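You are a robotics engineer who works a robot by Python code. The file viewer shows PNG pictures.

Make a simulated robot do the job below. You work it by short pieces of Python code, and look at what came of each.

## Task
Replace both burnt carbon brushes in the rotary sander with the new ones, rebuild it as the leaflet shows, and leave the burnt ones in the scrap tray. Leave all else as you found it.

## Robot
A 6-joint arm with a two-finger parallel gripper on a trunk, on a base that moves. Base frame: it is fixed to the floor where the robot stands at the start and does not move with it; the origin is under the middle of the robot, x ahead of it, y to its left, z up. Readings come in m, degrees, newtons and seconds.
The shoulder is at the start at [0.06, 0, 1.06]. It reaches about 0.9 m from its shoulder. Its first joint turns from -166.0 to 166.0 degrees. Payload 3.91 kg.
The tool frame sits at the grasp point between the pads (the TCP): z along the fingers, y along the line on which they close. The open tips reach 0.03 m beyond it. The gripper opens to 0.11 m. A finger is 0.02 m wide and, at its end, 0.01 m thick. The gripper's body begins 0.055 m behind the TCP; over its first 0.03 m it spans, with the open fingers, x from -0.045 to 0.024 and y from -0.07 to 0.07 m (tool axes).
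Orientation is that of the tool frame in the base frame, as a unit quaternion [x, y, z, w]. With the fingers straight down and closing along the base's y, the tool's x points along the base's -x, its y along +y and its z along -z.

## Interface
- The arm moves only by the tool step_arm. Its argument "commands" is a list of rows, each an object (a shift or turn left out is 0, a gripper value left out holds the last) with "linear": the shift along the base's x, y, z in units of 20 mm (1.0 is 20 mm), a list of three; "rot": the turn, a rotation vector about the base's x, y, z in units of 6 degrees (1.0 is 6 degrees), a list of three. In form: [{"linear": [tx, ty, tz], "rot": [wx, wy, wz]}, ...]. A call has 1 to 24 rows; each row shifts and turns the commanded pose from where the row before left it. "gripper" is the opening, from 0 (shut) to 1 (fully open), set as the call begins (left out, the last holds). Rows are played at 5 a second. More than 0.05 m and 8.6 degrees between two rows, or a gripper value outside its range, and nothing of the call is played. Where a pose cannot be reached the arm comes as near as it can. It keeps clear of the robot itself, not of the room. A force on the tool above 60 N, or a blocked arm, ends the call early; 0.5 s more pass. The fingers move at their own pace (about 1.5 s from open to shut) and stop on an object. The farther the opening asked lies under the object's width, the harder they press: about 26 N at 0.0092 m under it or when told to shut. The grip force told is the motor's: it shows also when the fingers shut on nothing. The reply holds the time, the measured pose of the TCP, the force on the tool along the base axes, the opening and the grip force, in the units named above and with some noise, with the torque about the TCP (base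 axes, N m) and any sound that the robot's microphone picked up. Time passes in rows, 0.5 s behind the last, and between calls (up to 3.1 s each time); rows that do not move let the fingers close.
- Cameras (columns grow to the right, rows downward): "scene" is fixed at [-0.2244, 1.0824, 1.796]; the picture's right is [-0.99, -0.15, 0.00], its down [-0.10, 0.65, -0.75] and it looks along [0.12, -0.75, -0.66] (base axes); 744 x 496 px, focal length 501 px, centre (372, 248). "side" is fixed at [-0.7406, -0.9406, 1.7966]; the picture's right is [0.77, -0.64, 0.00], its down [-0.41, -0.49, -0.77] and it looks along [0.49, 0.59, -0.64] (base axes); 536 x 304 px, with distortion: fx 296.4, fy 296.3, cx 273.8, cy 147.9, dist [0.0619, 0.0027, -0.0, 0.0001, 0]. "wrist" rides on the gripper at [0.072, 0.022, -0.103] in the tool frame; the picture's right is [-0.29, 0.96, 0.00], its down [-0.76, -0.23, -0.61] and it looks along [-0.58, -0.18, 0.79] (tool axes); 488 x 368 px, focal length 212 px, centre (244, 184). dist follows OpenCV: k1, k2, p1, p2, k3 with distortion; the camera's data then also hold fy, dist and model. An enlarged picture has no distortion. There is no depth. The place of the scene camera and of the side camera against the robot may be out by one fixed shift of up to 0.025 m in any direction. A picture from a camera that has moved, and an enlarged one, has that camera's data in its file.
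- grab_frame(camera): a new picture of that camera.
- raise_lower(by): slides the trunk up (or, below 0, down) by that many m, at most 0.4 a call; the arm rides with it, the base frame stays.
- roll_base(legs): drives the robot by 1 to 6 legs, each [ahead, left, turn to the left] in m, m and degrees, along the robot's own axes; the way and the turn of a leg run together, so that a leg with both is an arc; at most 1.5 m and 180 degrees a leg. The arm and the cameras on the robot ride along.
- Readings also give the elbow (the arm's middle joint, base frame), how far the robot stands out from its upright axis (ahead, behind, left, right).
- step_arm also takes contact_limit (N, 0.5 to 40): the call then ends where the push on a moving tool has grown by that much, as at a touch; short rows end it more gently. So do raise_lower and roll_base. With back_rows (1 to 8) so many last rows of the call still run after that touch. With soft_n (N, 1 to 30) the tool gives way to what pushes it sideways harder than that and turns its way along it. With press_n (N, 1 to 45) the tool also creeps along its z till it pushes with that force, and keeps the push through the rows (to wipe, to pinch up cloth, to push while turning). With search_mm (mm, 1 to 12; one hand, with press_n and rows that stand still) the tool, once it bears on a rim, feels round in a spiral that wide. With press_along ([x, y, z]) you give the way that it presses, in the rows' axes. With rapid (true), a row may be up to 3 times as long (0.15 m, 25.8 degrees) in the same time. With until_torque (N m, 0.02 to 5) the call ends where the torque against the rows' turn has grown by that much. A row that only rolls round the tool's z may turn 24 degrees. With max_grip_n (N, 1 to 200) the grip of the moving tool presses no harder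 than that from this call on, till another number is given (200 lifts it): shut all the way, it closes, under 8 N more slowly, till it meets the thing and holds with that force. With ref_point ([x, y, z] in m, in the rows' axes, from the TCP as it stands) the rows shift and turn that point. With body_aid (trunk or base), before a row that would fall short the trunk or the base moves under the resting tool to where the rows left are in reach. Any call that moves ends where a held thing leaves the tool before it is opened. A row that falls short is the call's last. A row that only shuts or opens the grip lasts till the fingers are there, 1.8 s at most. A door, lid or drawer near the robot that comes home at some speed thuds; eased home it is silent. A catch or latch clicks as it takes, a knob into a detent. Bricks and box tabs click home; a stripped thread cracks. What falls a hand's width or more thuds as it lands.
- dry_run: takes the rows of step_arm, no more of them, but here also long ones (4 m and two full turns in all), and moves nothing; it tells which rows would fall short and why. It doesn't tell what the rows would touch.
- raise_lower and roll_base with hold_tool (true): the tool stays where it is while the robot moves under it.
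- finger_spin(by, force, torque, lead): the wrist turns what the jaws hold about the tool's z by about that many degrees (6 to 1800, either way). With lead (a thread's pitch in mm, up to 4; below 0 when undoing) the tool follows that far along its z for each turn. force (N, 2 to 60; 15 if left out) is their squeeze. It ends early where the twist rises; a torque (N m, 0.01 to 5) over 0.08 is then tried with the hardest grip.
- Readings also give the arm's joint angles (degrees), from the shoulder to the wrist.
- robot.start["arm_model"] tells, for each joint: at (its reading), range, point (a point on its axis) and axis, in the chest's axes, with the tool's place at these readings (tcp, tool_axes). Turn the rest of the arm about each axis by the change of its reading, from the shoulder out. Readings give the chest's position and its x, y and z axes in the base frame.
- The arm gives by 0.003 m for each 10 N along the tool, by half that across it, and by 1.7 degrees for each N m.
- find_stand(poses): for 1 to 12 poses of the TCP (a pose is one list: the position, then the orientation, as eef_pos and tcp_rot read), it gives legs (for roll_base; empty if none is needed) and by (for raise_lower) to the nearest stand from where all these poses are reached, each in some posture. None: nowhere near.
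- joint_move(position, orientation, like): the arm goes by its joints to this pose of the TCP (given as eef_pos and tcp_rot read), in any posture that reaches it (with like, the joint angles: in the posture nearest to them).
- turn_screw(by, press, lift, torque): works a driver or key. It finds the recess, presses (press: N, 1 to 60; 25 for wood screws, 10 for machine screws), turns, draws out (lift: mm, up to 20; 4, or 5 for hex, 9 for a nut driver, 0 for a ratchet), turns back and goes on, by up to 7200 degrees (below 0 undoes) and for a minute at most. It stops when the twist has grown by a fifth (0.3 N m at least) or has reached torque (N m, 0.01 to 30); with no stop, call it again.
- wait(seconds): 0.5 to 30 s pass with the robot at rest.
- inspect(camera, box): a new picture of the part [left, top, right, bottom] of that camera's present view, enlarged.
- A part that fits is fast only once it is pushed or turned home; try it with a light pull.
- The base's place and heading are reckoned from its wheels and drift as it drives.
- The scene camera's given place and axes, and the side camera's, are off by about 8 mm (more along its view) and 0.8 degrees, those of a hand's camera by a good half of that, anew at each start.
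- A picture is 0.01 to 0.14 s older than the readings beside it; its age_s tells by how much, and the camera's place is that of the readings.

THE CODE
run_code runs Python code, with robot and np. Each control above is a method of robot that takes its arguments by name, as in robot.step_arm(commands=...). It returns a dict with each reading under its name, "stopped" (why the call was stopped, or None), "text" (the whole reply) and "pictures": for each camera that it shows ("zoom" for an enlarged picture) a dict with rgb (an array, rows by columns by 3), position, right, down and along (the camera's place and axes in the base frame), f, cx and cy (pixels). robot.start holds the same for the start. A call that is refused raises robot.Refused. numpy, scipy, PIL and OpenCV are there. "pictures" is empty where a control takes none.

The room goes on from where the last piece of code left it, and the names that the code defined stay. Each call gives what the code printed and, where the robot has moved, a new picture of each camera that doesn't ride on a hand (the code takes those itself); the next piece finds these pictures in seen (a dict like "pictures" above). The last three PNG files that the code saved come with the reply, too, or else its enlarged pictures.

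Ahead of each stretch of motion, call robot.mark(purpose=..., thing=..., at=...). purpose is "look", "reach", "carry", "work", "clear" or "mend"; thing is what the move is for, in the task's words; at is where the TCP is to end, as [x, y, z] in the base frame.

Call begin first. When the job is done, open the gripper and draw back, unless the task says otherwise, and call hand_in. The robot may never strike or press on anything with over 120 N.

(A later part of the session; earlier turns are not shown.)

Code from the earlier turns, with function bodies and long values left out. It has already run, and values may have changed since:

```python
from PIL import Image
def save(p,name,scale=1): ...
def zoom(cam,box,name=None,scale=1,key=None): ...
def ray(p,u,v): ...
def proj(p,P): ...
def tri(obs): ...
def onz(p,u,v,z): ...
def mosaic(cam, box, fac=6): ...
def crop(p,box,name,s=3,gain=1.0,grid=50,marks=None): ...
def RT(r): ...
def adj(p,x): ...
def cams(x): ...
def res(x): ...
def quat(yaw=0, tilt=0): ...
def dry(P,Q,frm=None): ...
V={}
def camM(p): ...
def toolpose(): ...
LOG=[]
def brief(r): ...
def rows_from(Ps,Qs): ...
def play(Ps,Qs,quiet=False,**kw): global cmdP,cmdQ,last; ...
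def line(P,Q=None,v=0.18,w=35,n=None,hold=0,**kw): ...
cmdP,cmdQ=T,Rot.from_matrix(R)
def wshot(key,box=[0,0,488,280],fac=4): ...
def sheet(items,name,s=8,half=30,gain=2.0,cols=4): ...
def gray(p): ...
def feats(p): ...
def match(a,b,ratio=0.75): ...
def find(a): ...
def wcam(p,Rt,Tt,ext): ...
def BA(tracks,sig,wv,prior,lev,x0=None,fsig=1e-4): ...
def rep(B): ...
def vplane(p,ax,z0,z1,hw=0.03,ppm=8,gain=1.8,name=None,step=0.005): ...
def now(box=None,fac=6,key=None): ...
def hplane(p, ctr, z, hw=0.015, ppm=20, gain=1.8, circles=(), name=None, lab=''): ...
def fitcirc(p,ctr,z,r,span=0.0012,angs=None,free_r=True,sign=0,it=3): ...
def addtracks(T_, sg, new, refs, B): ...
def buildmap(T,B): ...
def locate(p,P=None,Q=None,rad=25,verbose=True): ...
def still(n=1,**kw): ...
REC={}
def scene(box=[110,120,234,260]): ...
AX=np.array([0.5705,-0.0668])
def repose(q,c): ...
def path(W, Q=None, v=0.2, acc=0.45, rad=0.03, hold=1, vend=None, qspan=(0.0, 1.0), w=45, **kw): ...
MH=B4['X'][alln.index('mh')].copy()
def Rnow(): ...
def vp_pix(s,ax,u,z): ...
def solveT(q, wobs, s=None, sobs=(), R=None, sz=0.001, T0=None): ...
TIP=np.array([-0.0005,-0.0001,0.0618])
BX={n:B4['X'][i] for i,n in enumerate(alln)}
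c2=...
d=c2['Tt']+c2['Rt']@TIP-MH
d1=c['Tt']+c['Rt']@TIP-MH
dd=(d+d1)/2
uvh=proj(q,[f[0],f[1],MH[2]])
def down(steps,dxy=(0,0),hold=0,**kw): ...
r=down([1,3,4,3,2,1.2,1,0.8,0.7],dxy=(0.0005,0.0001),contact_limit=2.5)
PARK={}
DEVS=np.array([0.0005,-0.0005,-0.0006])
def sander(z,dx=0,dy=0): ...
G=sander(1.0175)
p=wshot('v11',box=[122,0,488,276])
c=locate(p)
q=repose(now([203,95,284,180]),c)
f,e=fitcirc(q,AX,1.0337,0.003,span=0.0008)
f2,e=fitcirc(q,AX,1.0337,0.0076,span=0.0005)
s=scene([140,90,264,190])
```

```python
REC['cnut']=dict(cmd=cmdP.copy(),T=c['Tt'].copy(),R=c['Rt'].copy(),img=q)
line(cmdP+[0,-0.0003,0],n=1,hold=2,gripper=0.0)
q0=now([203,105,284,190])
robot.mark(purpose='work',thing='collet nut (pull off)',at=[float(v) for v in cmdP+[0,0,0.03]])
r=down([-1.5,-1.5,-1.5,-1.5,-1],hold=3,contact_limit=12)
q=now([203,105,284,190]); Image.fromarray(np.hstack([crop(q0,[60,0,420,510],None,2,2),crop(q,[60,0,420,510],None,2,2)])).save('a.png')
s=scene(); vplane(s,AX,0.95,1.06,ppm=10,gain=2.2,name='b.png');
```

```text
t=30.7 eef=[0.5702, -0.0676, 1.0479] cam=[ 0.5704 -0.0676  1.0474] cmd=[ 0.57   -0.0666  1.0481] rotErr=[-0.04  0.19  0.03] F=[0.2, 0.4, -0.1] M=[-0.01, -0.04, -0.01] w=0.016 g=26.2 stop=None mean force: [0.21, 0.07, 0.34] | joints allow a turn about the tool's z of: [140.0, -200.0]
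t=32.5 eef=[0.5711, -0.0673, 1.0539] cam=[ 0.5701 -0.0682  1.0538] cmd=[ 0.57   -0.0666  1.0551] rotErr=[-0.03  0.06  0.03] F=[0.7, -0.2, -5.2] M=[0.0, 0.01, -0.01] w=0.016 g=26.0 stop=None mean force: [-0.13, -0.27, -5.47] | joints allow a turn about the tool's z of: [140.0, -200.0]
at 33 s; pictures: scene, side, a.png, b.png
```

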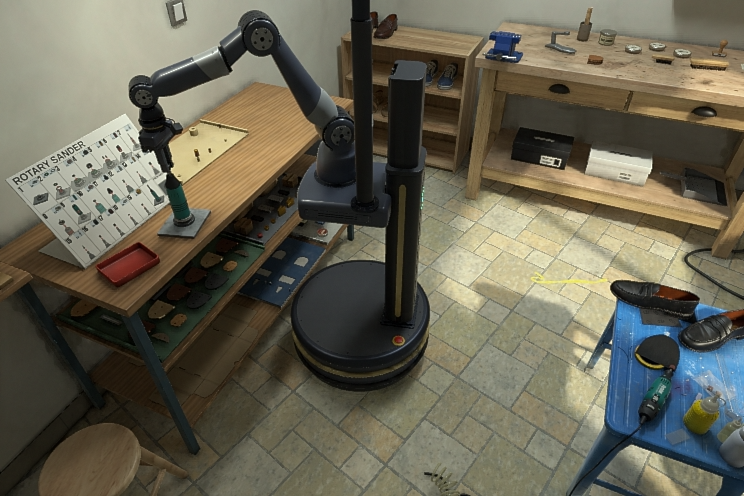

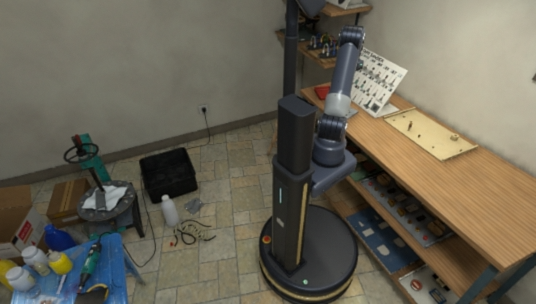

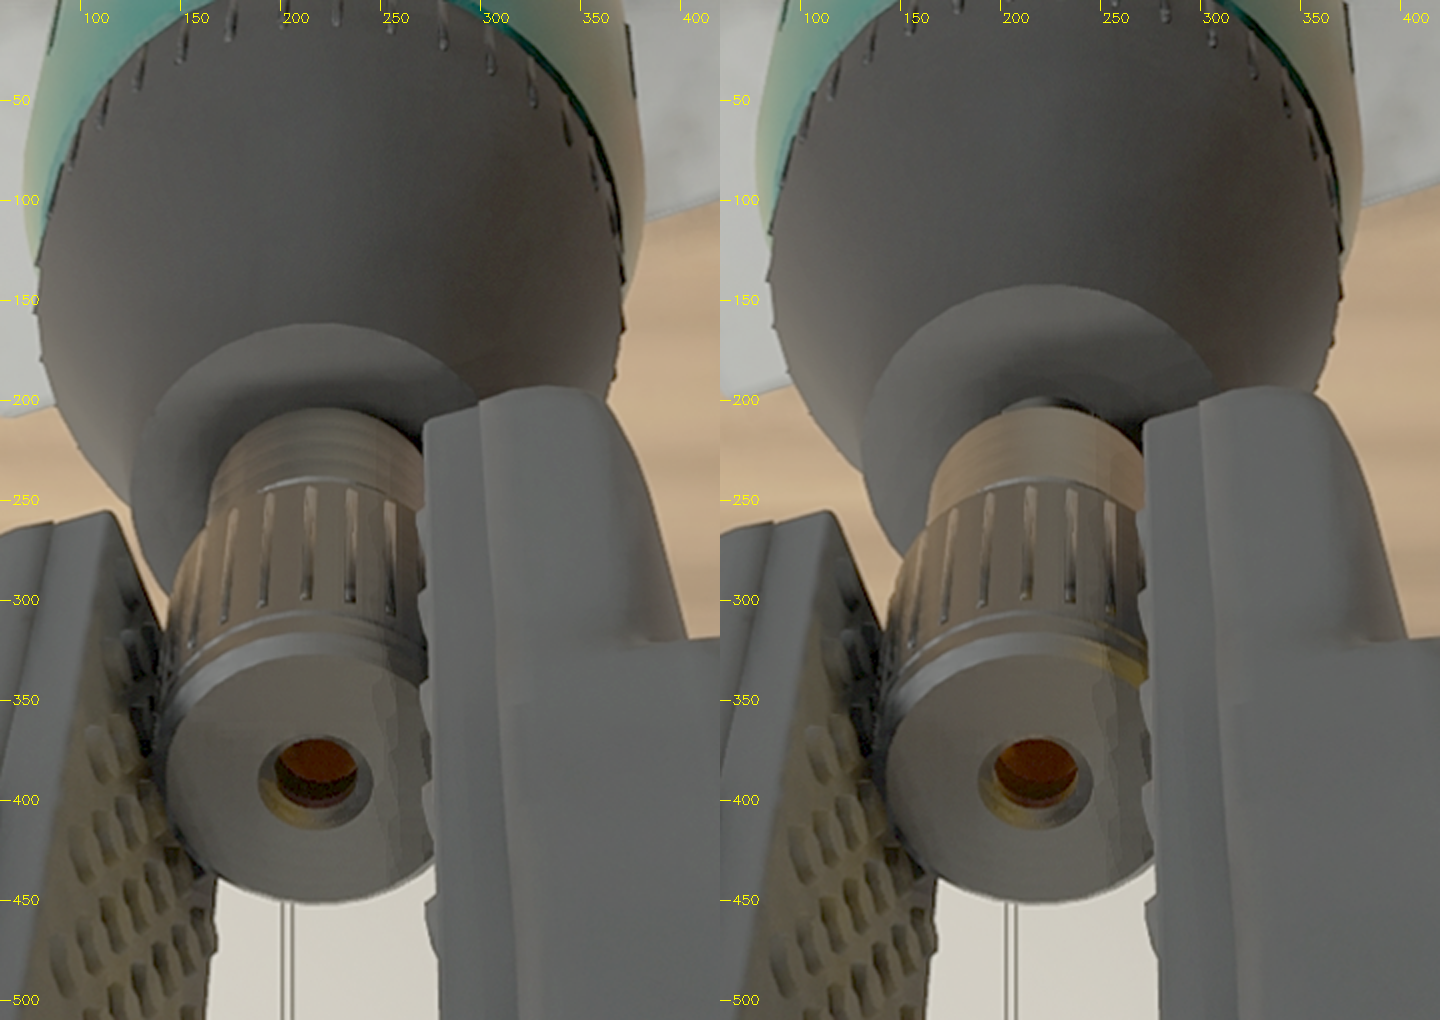

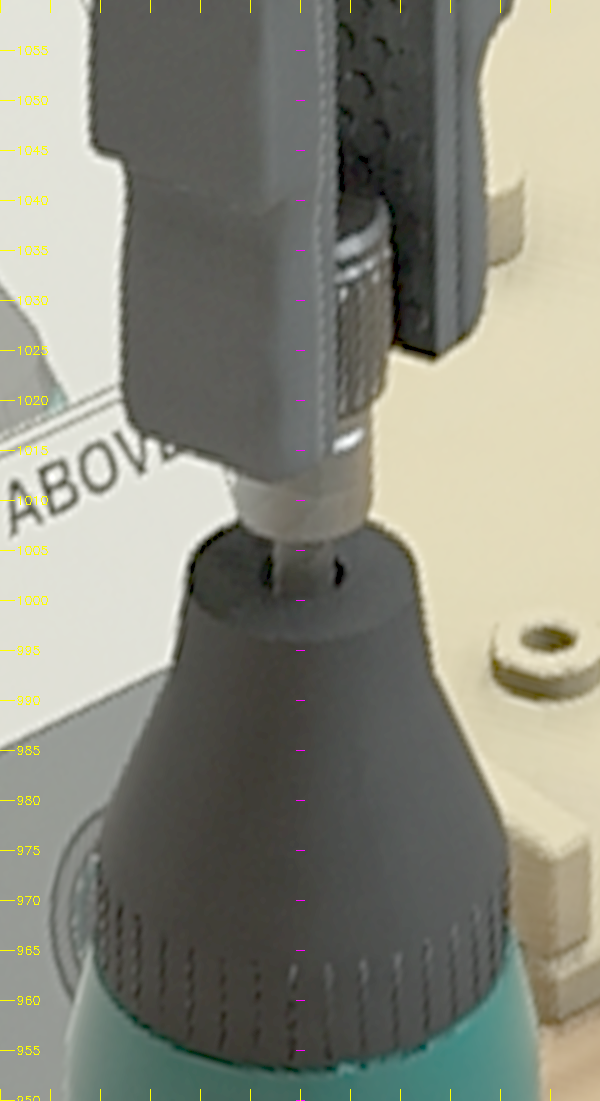

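```python
r=down([-0.7,-0.7,-0.6],hold=3,contact_limit=10)
q=now([203,105,284,190]); Image.fromarray(np.hstack([crop(q0,[60,0,420,510],None,2,2),crop(q,[60,0,420,510],None,2,2)])).save('a.png')
s=scene(); vplane(s,AX,0.95,1.06,ppm=10,gain=2.2,name='b.png');
```

```text
t=33.9 eef=[0.5716, -0.067, 1.0586] cam=[ 0.5701 -0.0686  1.0568] cmd=[ 0.57   -0.0666  1.0571] rotErr=[-0.05 -0.02  0.03] F=[-0.6, 0.0, 0.3] M=[-0.04, -0.01, 0.02] w=0.016 g=26.3 stop=None mean force: [0.15, -0.06, -0.05] | joints allow a turn about the tool's z of: [140.0, -200.0] | heard: pop
at 34 s; pictures: scene, side, a.png, b.png
```

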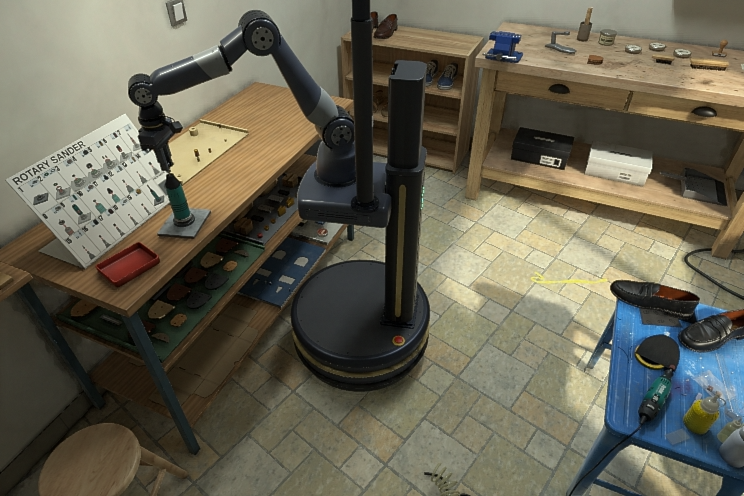

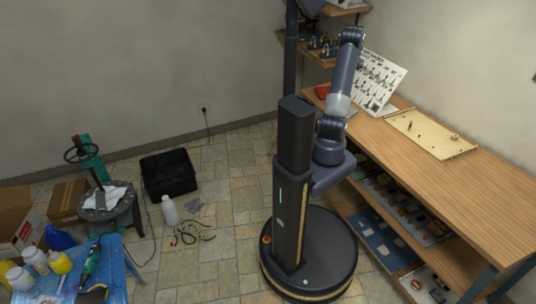

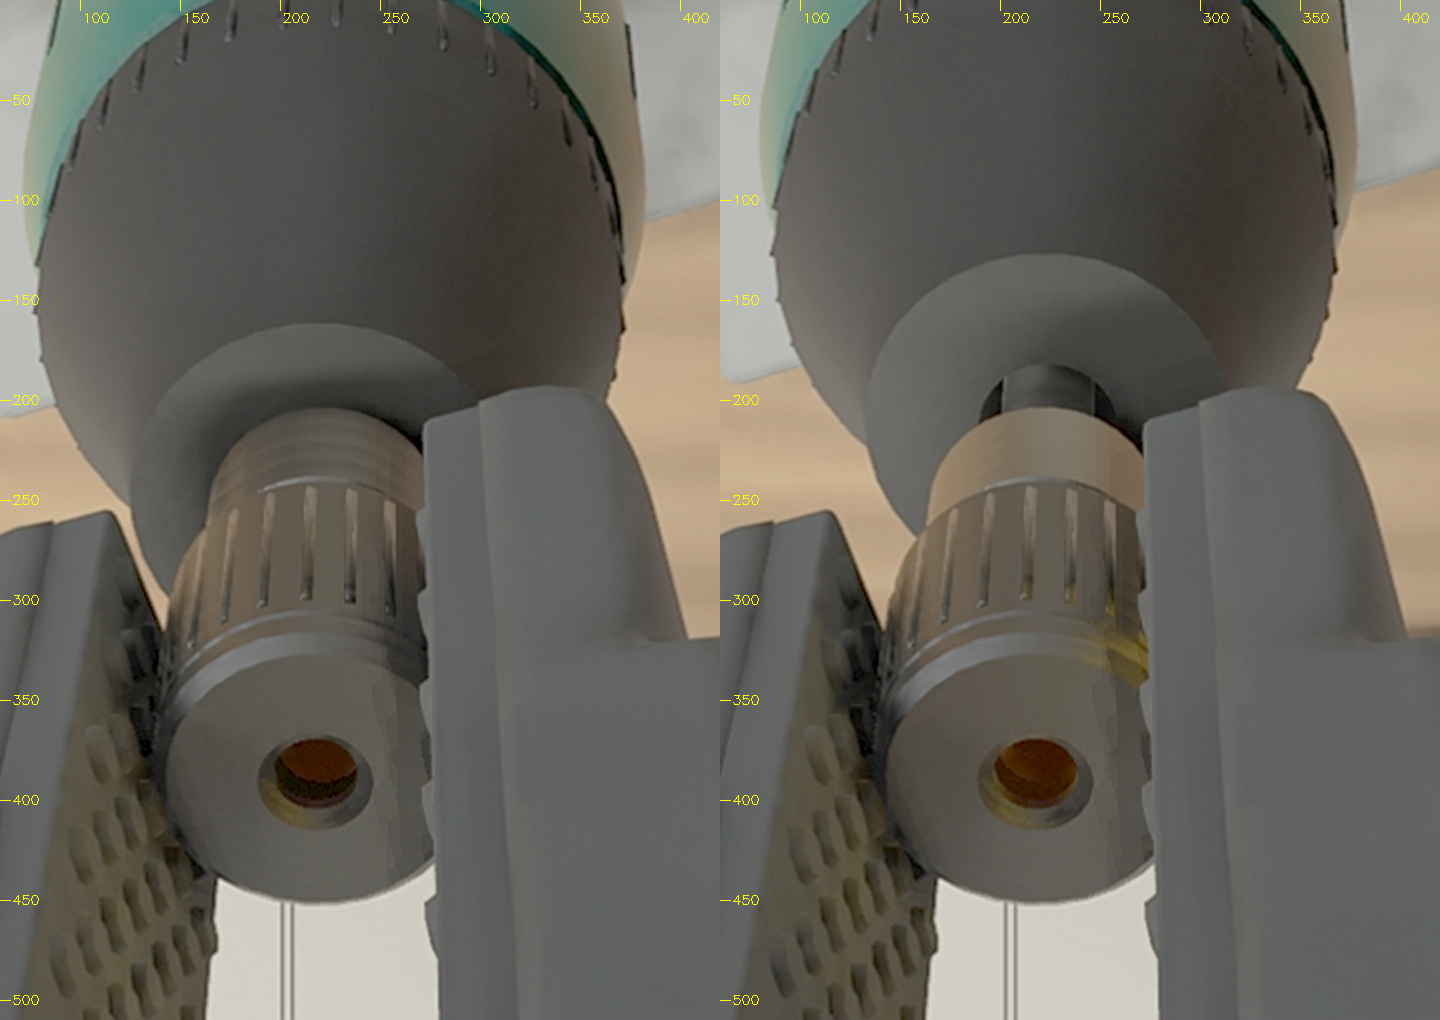

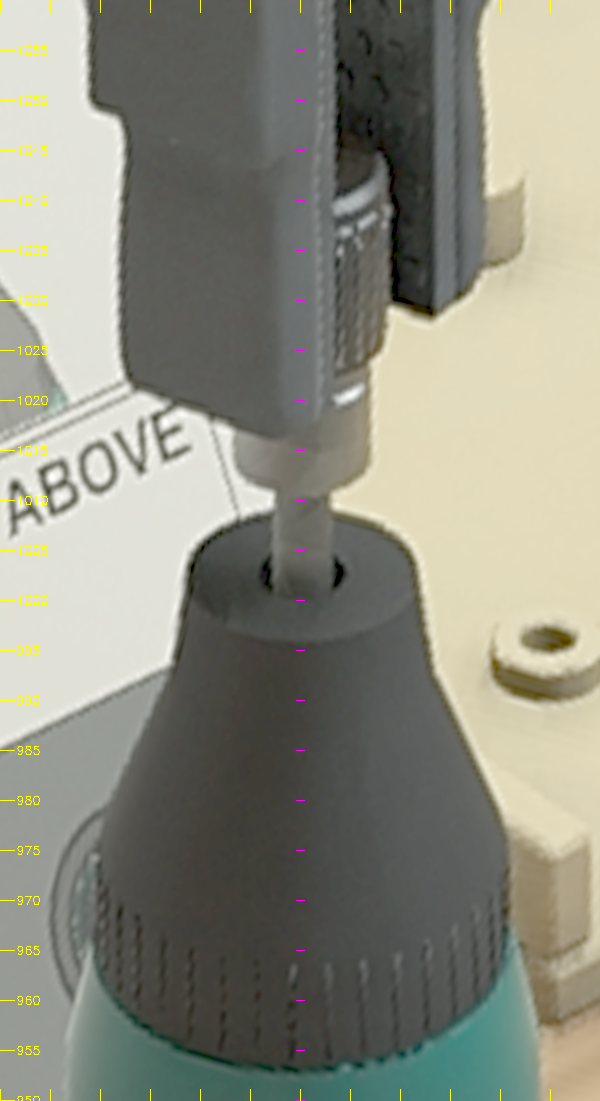

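```python
line(cmdP+[0,0,0.012],n=3,hold=1)
p=wshot('v12',box=[122,0,488,276]); c=locate(p)
q=repose(now([203,105,284,190]),c); s=scene()
REC['cnut_up']=dict(cmd=cmdP.copy(),T=c['Tt'].copy(),R=c['Rt'].copy(),img=q,s=s)
crop(q,[60,0,420,510],'a.png',2,2); vplane(s,AX,0.97,1.07,ppm=10,gain=2.2,name='b.png');
```

```text
t=34.9 eef=[0.5705, -0.0665, 1.0697] cam=[ 0.5708 -0.0689  1.0693] cmd=[ 0.57   -0.0666  1.0691] rotErr=[ 0.04  0.   -0.  ] F=[-0.4, 0.1, 0.1] M=[0.0, 0.01, -0.03] w=0.016 g=26.1 stop=None joints allow a turn about the tool's z of: [140.0, -200.0]
located [ 570.65  -67.22 1068.57] dev mm [ 0.65 -0.62 -0.53] deg [0.04 0.1  0.01] inl 106 / 137 sd [0.17 0.11 0.13]
at 35 s; pictures: scene, side, a.png, b.png
```

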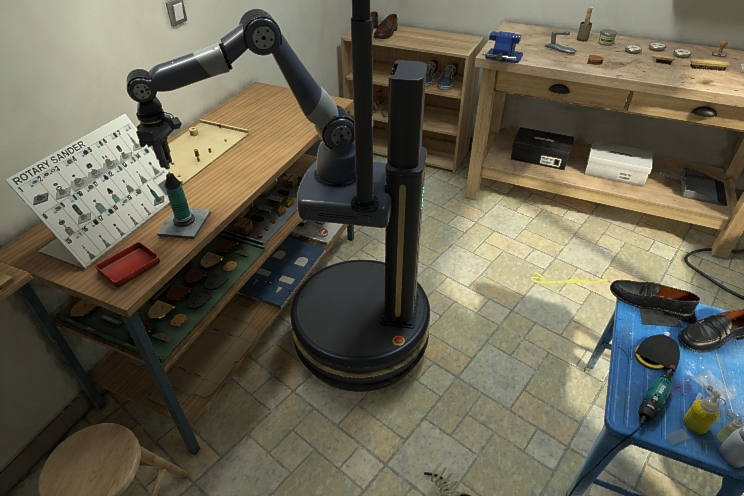

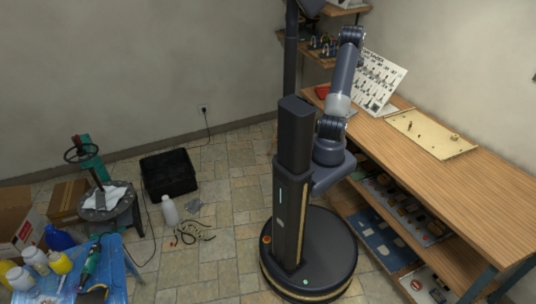

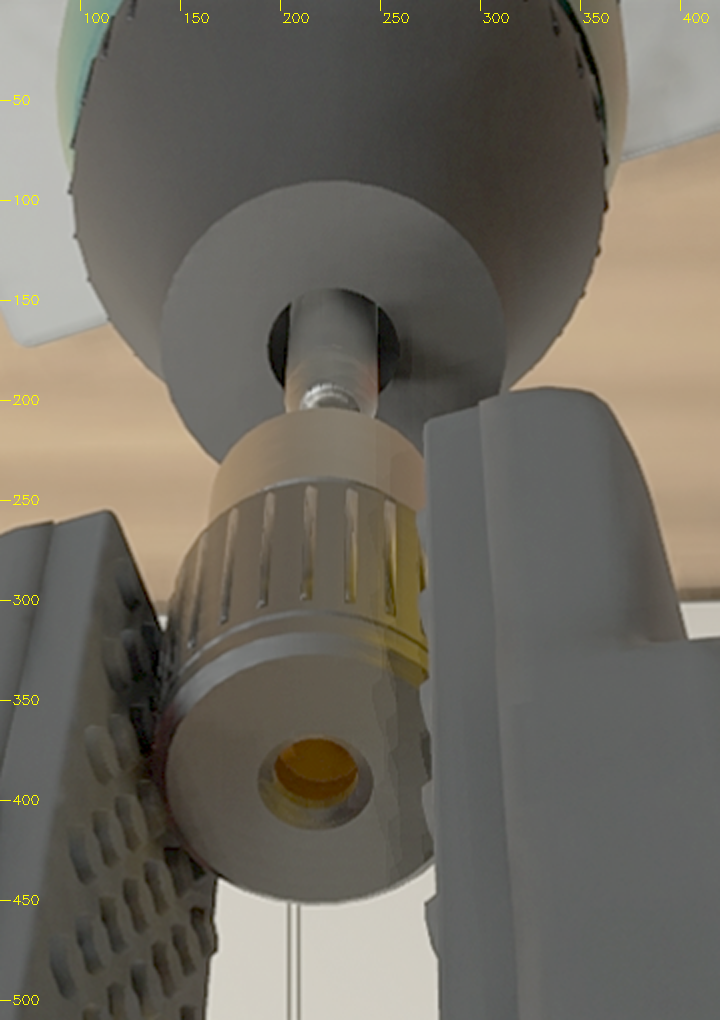

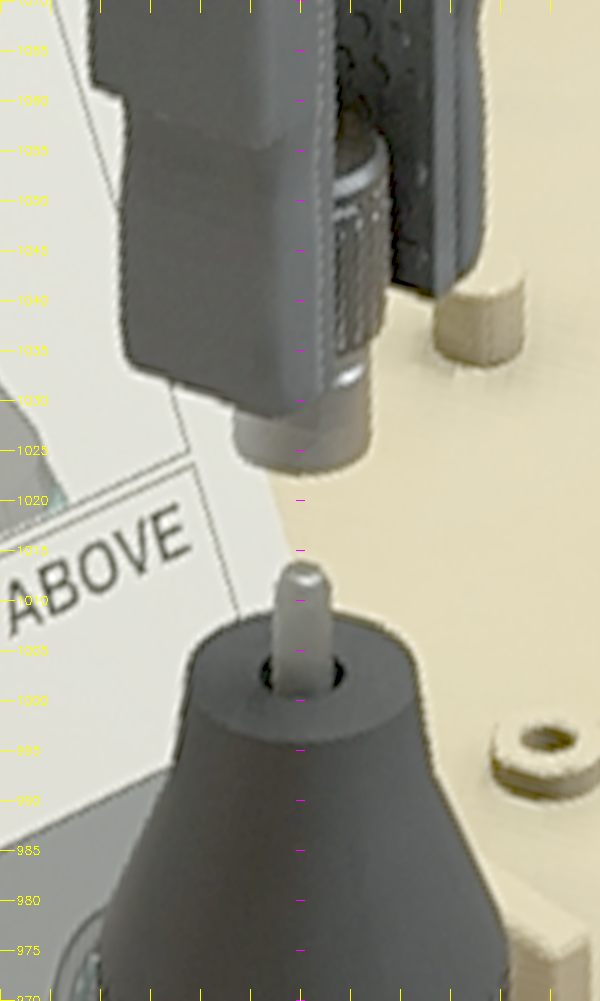

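```python
def carry_to(xy,ztip,lift=0.02,via=None,zc=None,Q=None,**kw):
    # up, over and down to finger tips at ztip (command frame)
    P=np.r_[xy,ztip+0.03]; a=cmdP+[0,0,lift]
    W=[a]+([np.array(v) for v in via] if via else [])+[np.r_[xy,zc if zc else P[2]+0.07],P]
    return path(W,Q=Q,rad=0.05,**kw)
XY=dict(cnut=(0.575,-0.416),nose=(0.597,-0.329),bearing=(0.488,-0.352),housing=(0.4385,-0.505),fan=(0.510,-0.265),stator=(0.600,-0.237))
robot.mark(purpose='carry',thing='spindle with collet and collet nut, to the bench',at=[*XY['cnut'],0.859])
path([cmdP+[0.0,-0.12,0.004],np.r_[XY['cnut'],0.95],np.r_[XY['cnut'],0.865]],rad=0.07,hold=0)
r=down([1.5,1.2,1,1,1,1,1,1,1],contact_limit=2.5); print(r['text'])
s=scene([150,100,274,220]); vplane(s,XY['cnut'],0.80,0.87,ppm=10,name='b.png');
```

```text
rows 16
t=39.2 eef=[0.5769, -0.4166, 0.8676] cam=[ 0.5755 -0.4169  0.8667] cmd=[ 0.575 -0.416  0.865] rotErr=[0.   0.09 0.  ] F=[-0.7, 0.4, -0.4] M=[-0.01, -0.04, 0.0] w=0.016 g=25.8 stop=None joints allow a turn about the tool's z of: [180.0, -160.0]
t=40.9 eef=[0.5762, -0.4162, 0.8627] cam=[ 0.5753 -0.4166  0.8616] cmd=[ 0.575  -0.416   0.8553] rotErr=[0.07 0.02 0.01] F=[-0.3, -0.6, -0.8] M=[-0.02, 0.05, -0.04] w=0.016 g=25.8 stop=stopped in row 6: the force on the tool changed by as much as was asked; the commanded pose now lies on the row's line, as far along as the tool got joints allow a turn about the tool's z of: [180.0, -160.0] | stopped in row 6: the force on the tool changed by as much as was asked; the commanded pose now lies on the row's line, as far along as the tool got
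time: 40.9
eef_pos: [0.5762, -0.4162, 0.8627]
tcp_rot: [-0.001, 1.0, 0.001, -0.001]
ft_force: [-0.3, -0.6, -0.8]
ft_torque: [-0.02, 0.05, -0.04]
width: 0.016
grasp_force: 25.8
joint angles: [10.5, 47.2, 0.0, 88.4, 0.2, 44.4, -11.6]
elbow: [0.3649, -0.3734, 1.3301]
joints allow a turn about the tool's z of: [180.0, -160.0]
trunk travel left (down, up): [-0.5, 0.09]
robot x, y, heading: [0.0632, -0.3259, -1.0]
stands out: [0.566, 0.296, 0.296, 0.296]
chest position: [0.0651, -0.3244, 1.0603]
chest axes: [[0.9999, -0.0169, -0.0009], [0.0169, 0.9999, -0.0002], [0.0009, 0.0002, 1.0]]
stopped in row 6: the force on the tool changed by as much as was asked; the commanded pose now lies on the row's line, as far along as the tool got
at 41 s; pictures: scene, side, b.png
```

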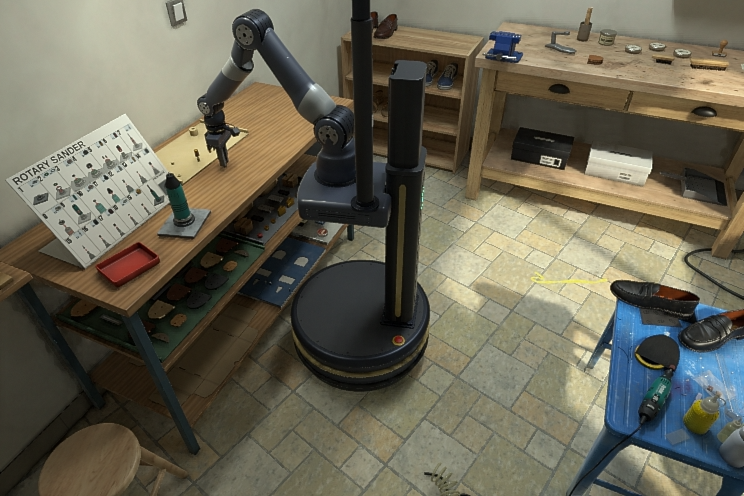

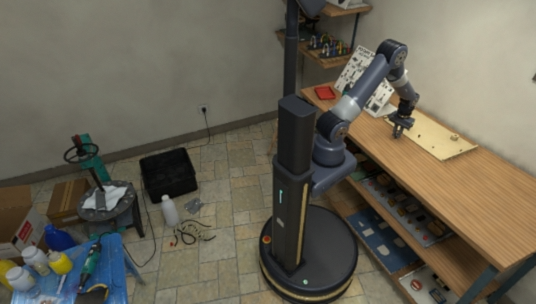

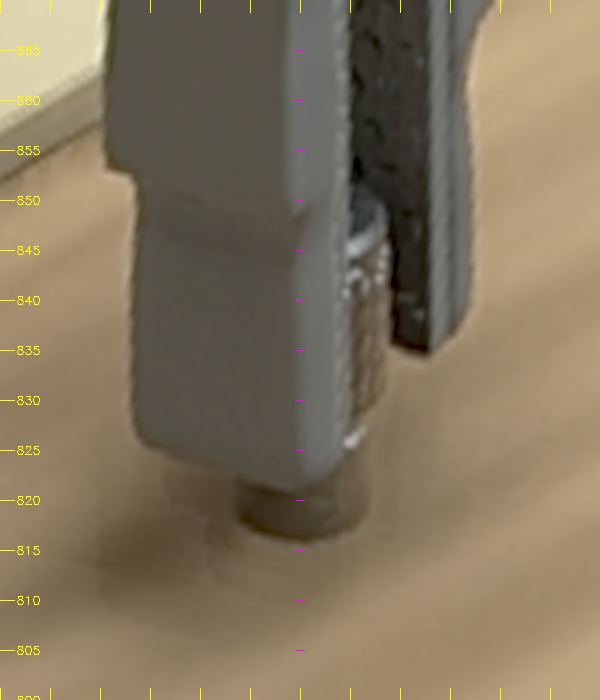

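```python
def resync():
    global cmdP
    L_=LOG[-1]; cmdP=cmdP.copy(); cmdP[2]=(L_['eef'][2]+L_['T'][2])/2-0.0004; print('resync z',cmdP)
resync()
def release(name,g,box=[183,95,304,200]):
    robot.mark(purpose='clear',thing=name,at=[float(v) for v in cmdP+[0,0,0.04]])
    before=now(box,5)
    still(1,gripper=g)
    q=now(box,5); PARK[name]=dict(cmd=cmdP.copy(),Q=cmdQ,img=q,held=before,box=box,g=g,read=(LOG[-1]['eef']+LOG[-1]['T'])/2)
    Image.fromarray(np.hstack([crop(before,[0,0,700,700],None,1.2,1.8),crop(q,[0,0,700,700],None,1.2,1.8)])).save('a.png')
release('spindle group',0.26)
G=sander(0.9685)
robot.mark(purpose='reach',thing='nose cone',at=[float(v) for v in G])
path([cmdP+[0,0,0.08],[0.572,-0.17,1.065],G+[0,0,0.07],G],rad=0.04,hold=1,gripper=0.5)
p=wshot('v13',box=[122,0,488,276]); c=locate(p)
q=repose(now([183,105,304,215],5),c)
f,e=fitcirc(q,AX,1.0026,0.0113,span=0.001); print(f*1000,e)
hplane(q,c['Tt'],1.0026,hw=0.03,ppm=12,circles=[f],name='b.png');
s=scene(); vplane(s,AX,0.93,1.05,hw=0.05,ppm=7,gain=2.2,name='c.png');
```

```text
resync z [ 0.575  -0.416   0.8617]
t=41.5 eef=[0.5763, -0.4164, 0.8609] cam=[ 0.5753 -0.4165  0.8615] cmd=[ 0.575  -0.416   0.8617] rotErr=[0.05 0.15 0.17] F=[-0.5, -0.1, -0.5] M=[-0.01, -0.02, 0.01] w=0.0281 g=0.1 stop=None mean force: [-0.23, 0.06, -0.01] | joints allow a turn about the tool's z of: [180.0, -160.0]
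rows 20
t=46.2 eef=[0.571, -0.0675, 1.0005] cam=[ 0.57   -0.0697  0.9984] cmd=[ 0.57   -0.0663  0.9991] rotErr=[-0.11  0.2   0.1 ] F=[-0.5, -0.2, 0.3] M=[0.01, -0.02, 0.0] w=0.055 g=0.2 stop=None joints allow a turn about the tool's z of: [140.0, -200.0]
located [570.2  -67.89 997.52] dev mm [ 0.2  -1.59 -1.58] deg [0.06 0.06 0.08] inl 25 / 47 sd [0.21 0.13 0.19]
[569.9138 -67.4689  11.7958] 0.015568944967256726
at 46 s; pictures: scene, side, a.png, b.png, c.png
```

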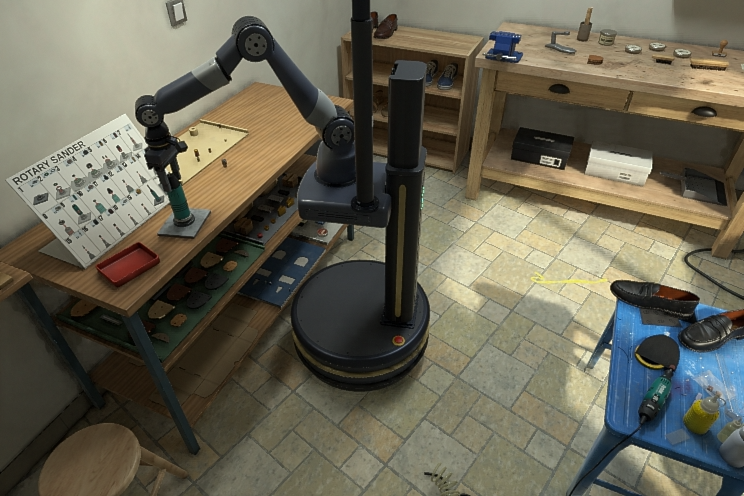

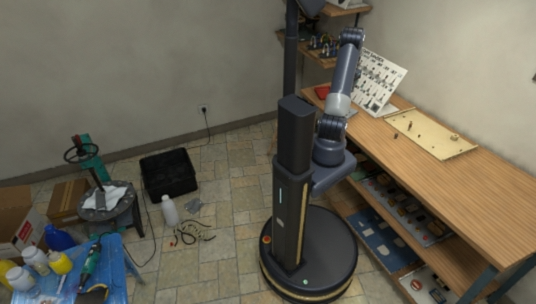

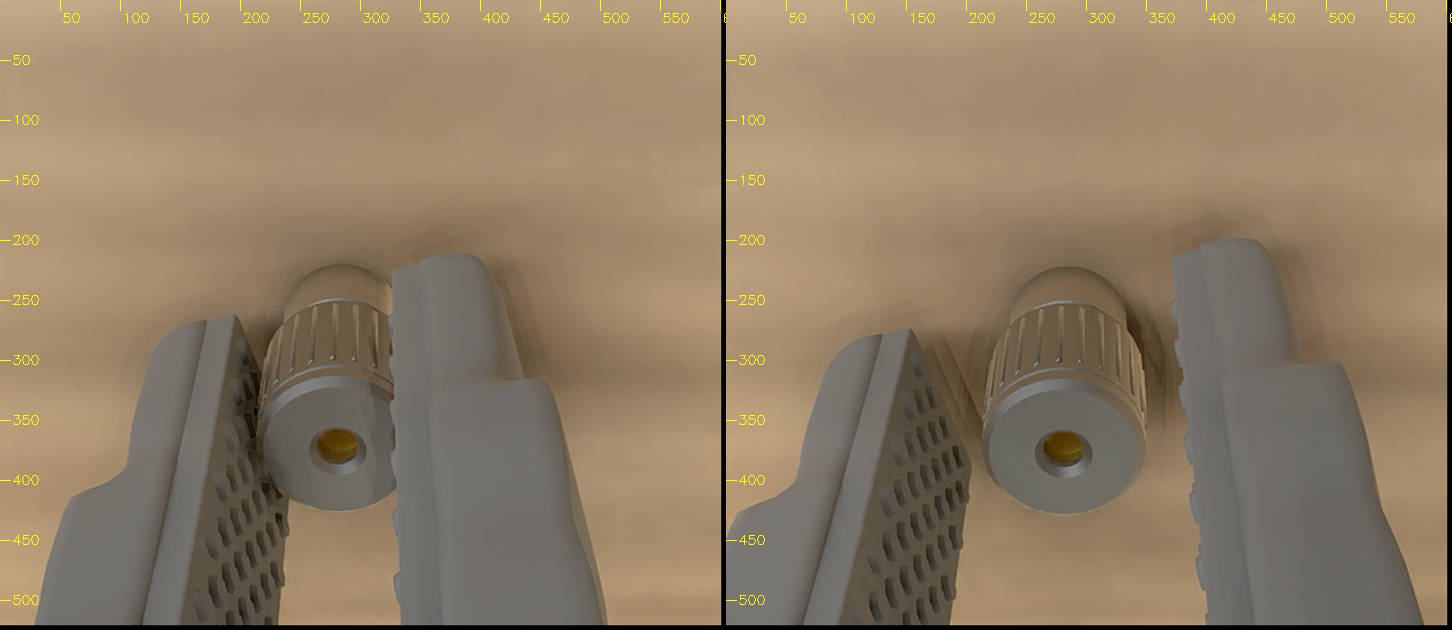

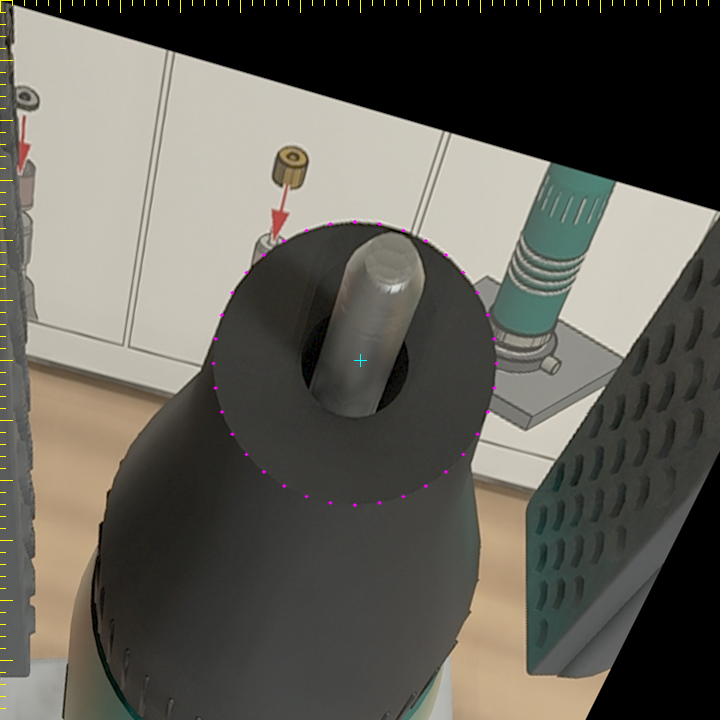

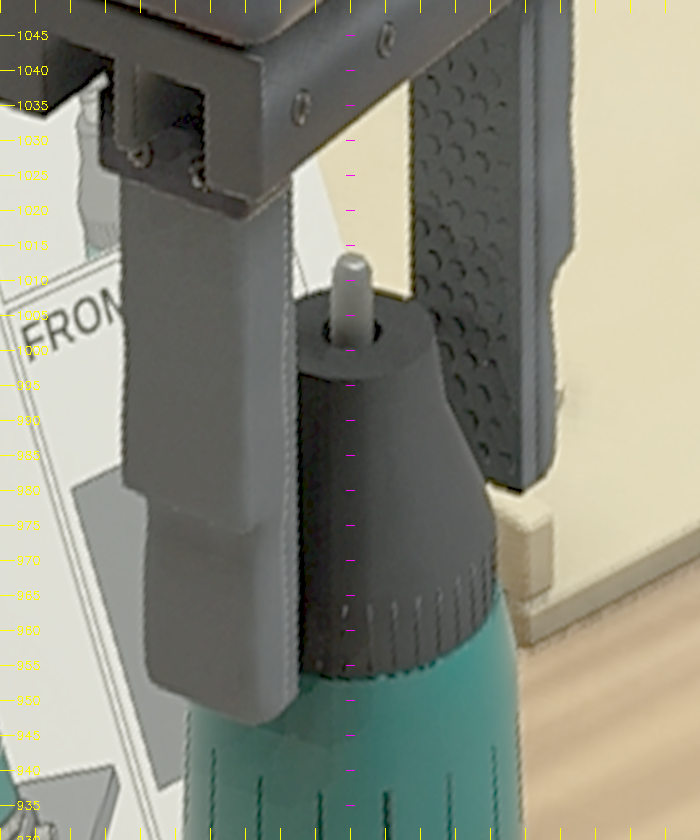

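```python
REC['nose']=dict(cmd=cmdP.copy(),T=c['Tt'].copy(),R=c['Rt'].copy(),img=q)
robot.mark(purpose='reach',thing='housing with front bearing and nose cone',at=[float(v) for v in cmdP+[0,0,-0.0335]])
line(cmdP+[0.0,0.0004,-0.0335],v=0.06,hold=1,gripper=0.55)
p=wshot('v14',box=[0,0,488,276]); save(p,'a.png'); c=locate(p)
q=repose(now([163,105,324,255],4),c)
f,e=fitcirc(q,AX,1.0026,0.0115,span=0.001); print(f*1000,e)
s=scene(); vplane(s,AX,0.90,1.05,hw=0.05,ppm=7,gain=2.2,name='c.png');
```

```text
t=47.5 eef=[0.5692, -0.0664, 0.9671] cam=[ 0.5699 -0.0665  0.9668] cmd=[ 0.57   -0.0659  0.9656] rotErr=[-0.14  0.16 -0.06] F=[0.3, 0.8, -0.1] M=[0.0, -0.01, -0.05] w=0.0603 g=0.0 stop=None joints allow a turn about the tool's z of: [140.0, -200.0]
located [570.55 -66.22 964.  ] dev mm [ 0.55 -0.32 -1.6 ] deg [ 0.25  0.67 -0.09] inl 8 / 23 sd [0.17 0.14 0.16]
[570.5445 -67.121   11.5431] 0.17516854462938042
at 48 s; pictures: scene, side, a.png, c.png
```

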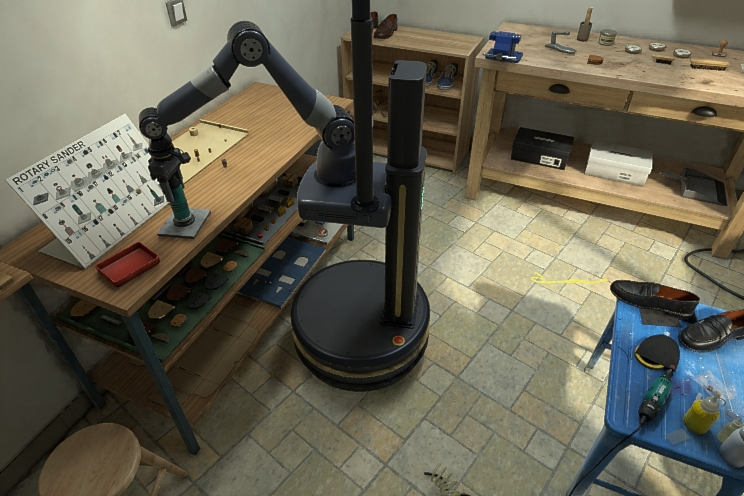

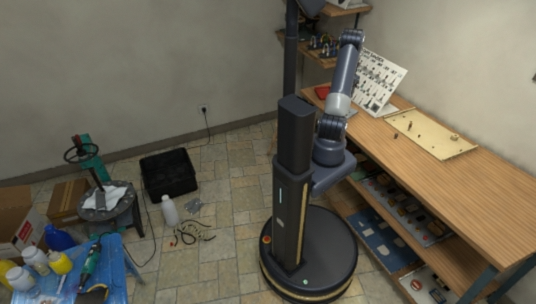

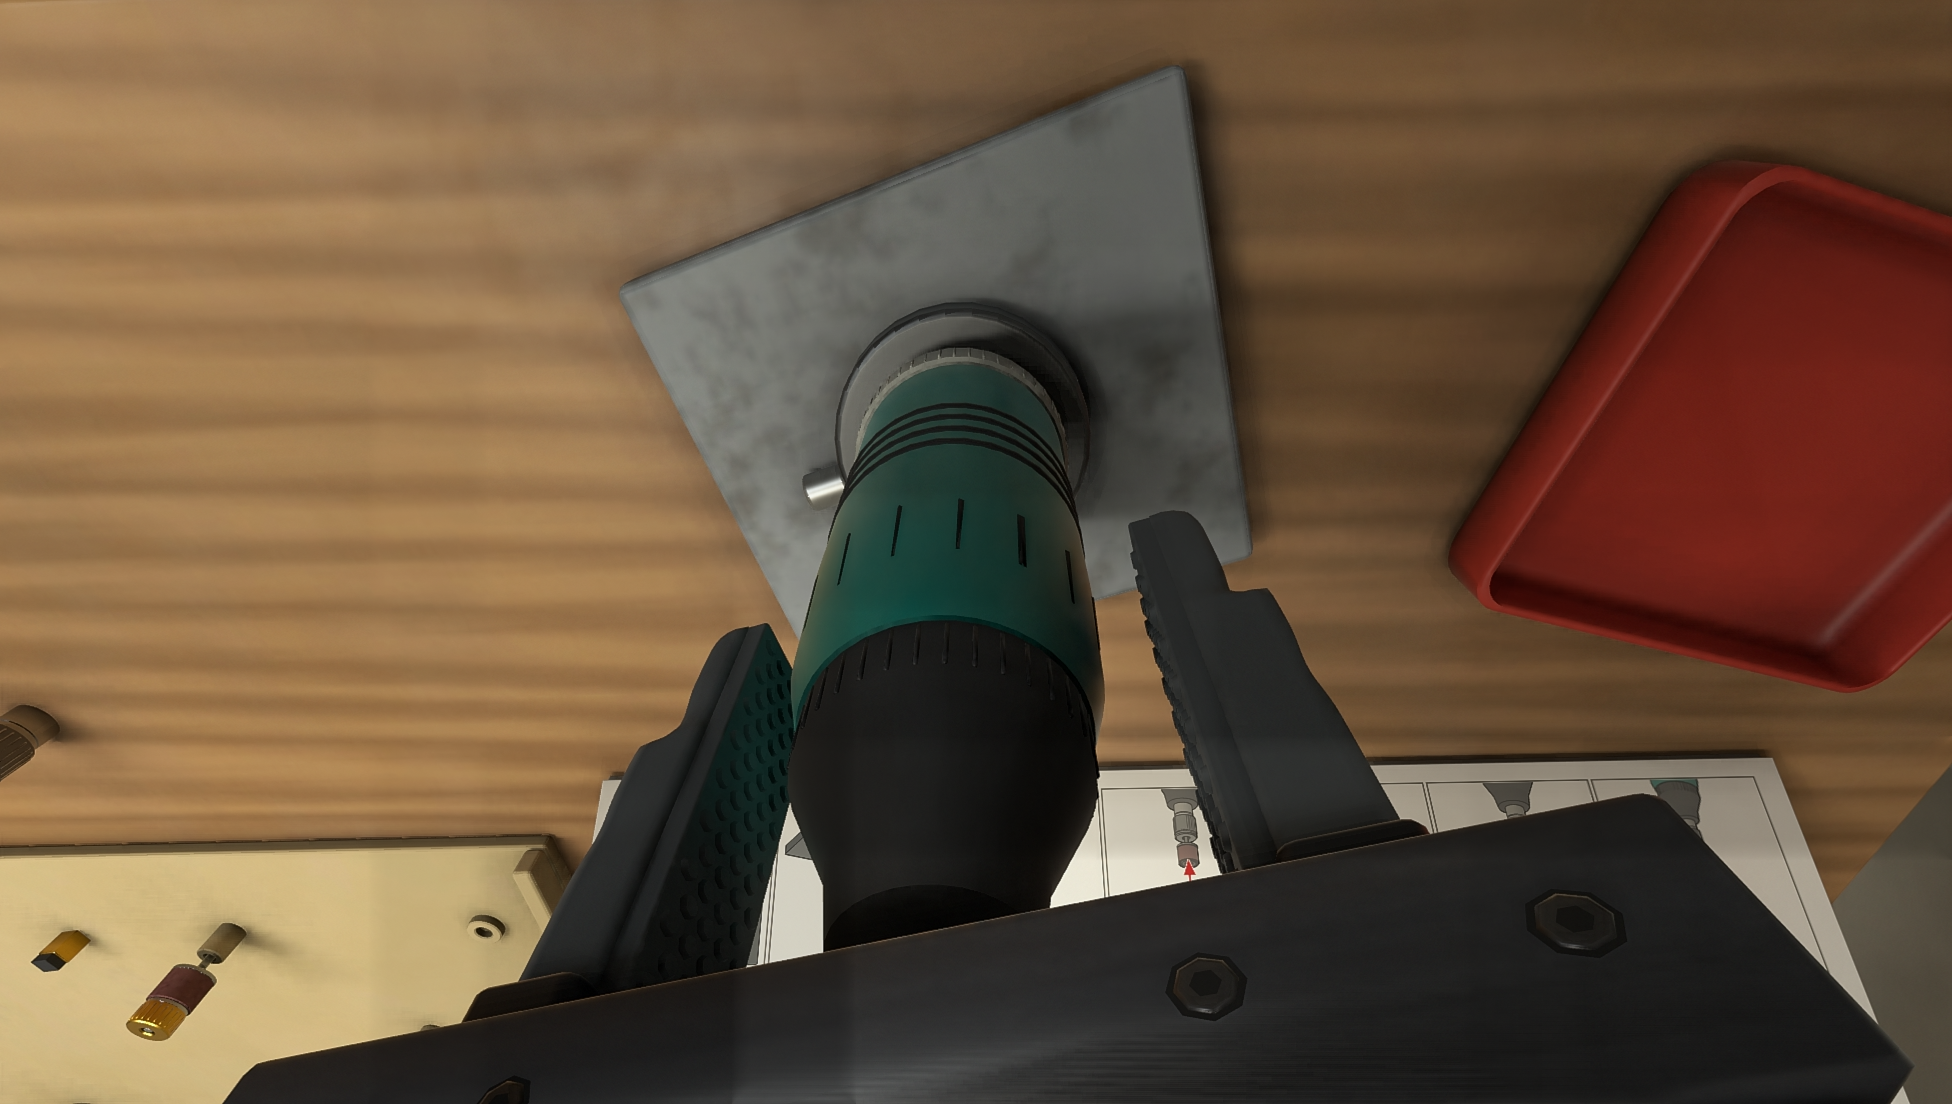

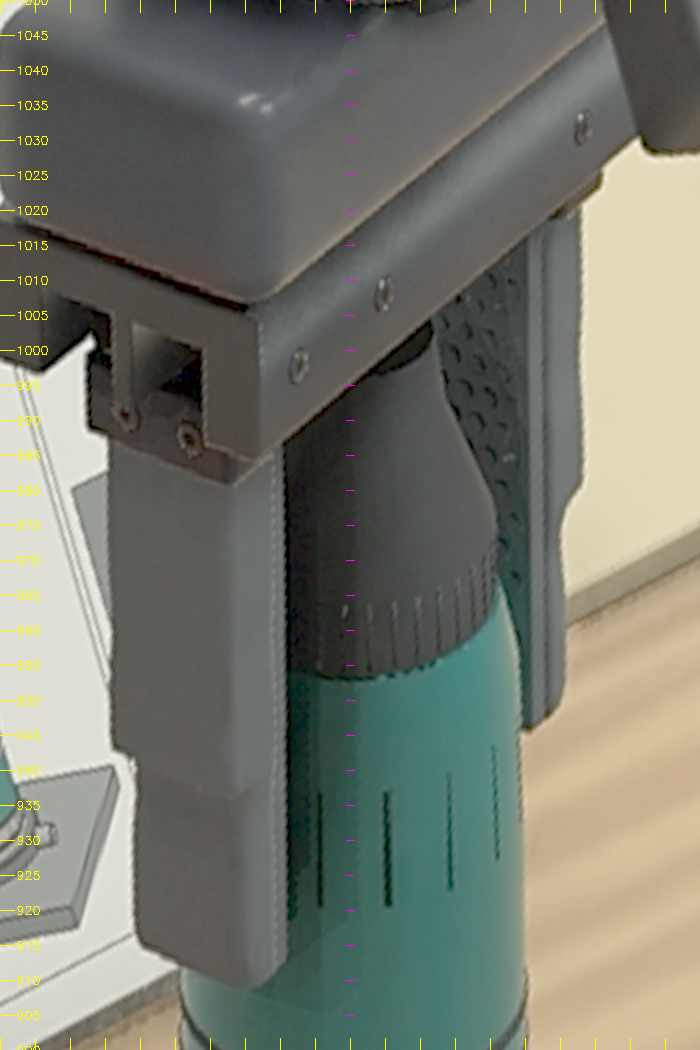

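```python
R_=Rnow(); cc=dict(Rt=R_,Tt=cmdP+[0.0002,-0.0008,-0.0012]); q=repose(q,cc)
f,e=fitcirc(q,AX,0.9653,0.0205,span=0.0012,angs=np.arange(100,225,2)); print((f-np.r_[cc['Tt'][:2],0])*1000,e)
hplane(q,cc['Tt'],0.9653,hw=0.03,ppm=12,circles=[f],name='b.png');
REC['housing']=dict(cmd=cmdP.copy(),img=V['v14'],q=q)
still(4,gripper=0.0)
```

```text
[ 1.0752 -0.8454 20.4637] 0.08286677617118743
t=48.9 eef=[0.5703, -0.0675, 0.9655] cam=[ 0.5703 -0.0685  0.9642] cmd=[ 0.57   -0.0659  0.9656] rotErr=[-0.22 -0.05  0.04] F=[2.0, -3.4, -0.4] M=[-0.06, -0.11, -0.11] w=0.0462 g=26.0 stop=None mean force: [0.42, -2.22, 0.08] | joints allow a turn about the tool's z of: [140.0, -200.0]
at 49 s; pictures: scene, side, b.png
```

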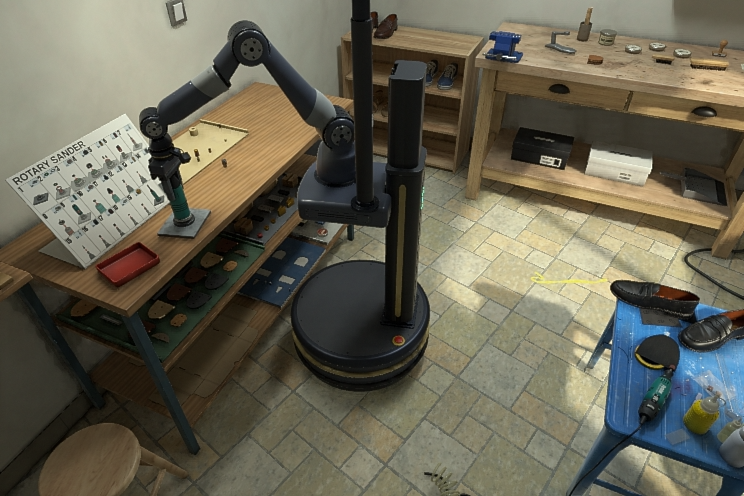

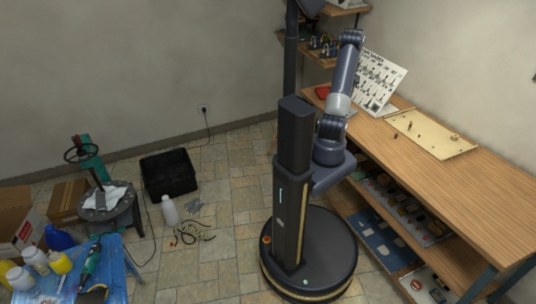

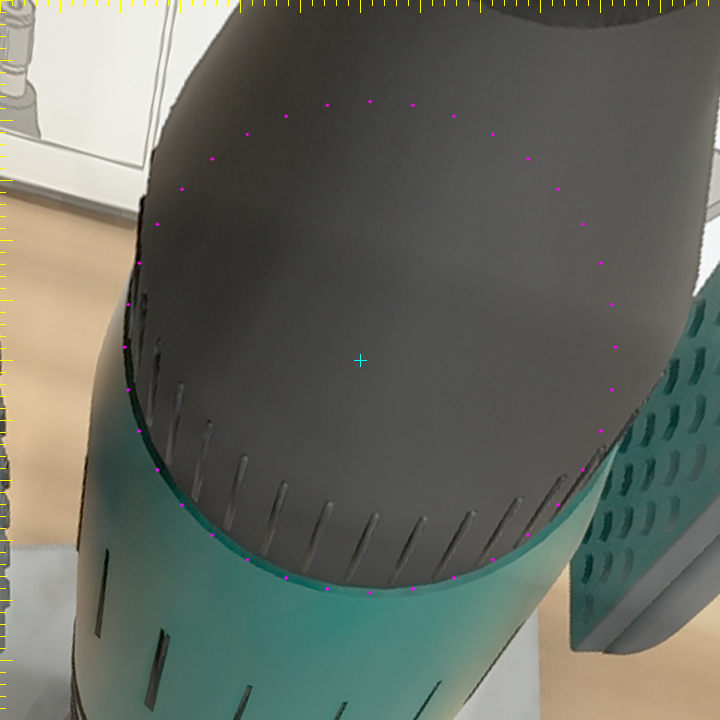

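```python
robot.mark(purpose='work',thing='housing with front bearing and nose cone (pull off)',at=[0.57,-0.0666,1.14])
q0=now([163,60,324,255],4)
r=down([-0.5,-1,-1.5,-1.5,-1.5,-1.5,-1.5],dxy=(0.0001,-0.0007),hold=3,contact_limit=16)
q=now([163,60,324,255],4); Image.fromarray(np.hstack([crop(q0,[0,0,700,800],None,1.1,1.8),crop(q,[0,0,700,800],None,1.1,1.8)])).save('a.png')
s=scene(); vplane(s,AX,0.81,1.03,hw=0.05,ppm=5,gain=2.2,name='c.png');
```

```text
t=50.9 eef=[0.5703, -0.0675, 0.9656] cam=[ 0.5702 -0.0685  0.9642] cmd=[ 0.5701 -0.0666  0.9746] rotErr=[-0.21 -0.02  0.03] F=[-0.1, -0.4, 0.2] M=[0.34, 0.14, 0.1] w=0.0462 g=25.5 stop=stopped in row 7: the force on the tool changed by as much as was asked; the commanded pose now lies on the row's line, as far along as the tool got joints allow a turn about the tool's z of: [140.0, -200.0] | stopped in row 7: the force on the tool changed by as much as was asked; the commanded pose now lies on the row's line, as far along as the tool got
at 51 s; pictures: scene, side, a.png, c.png
```

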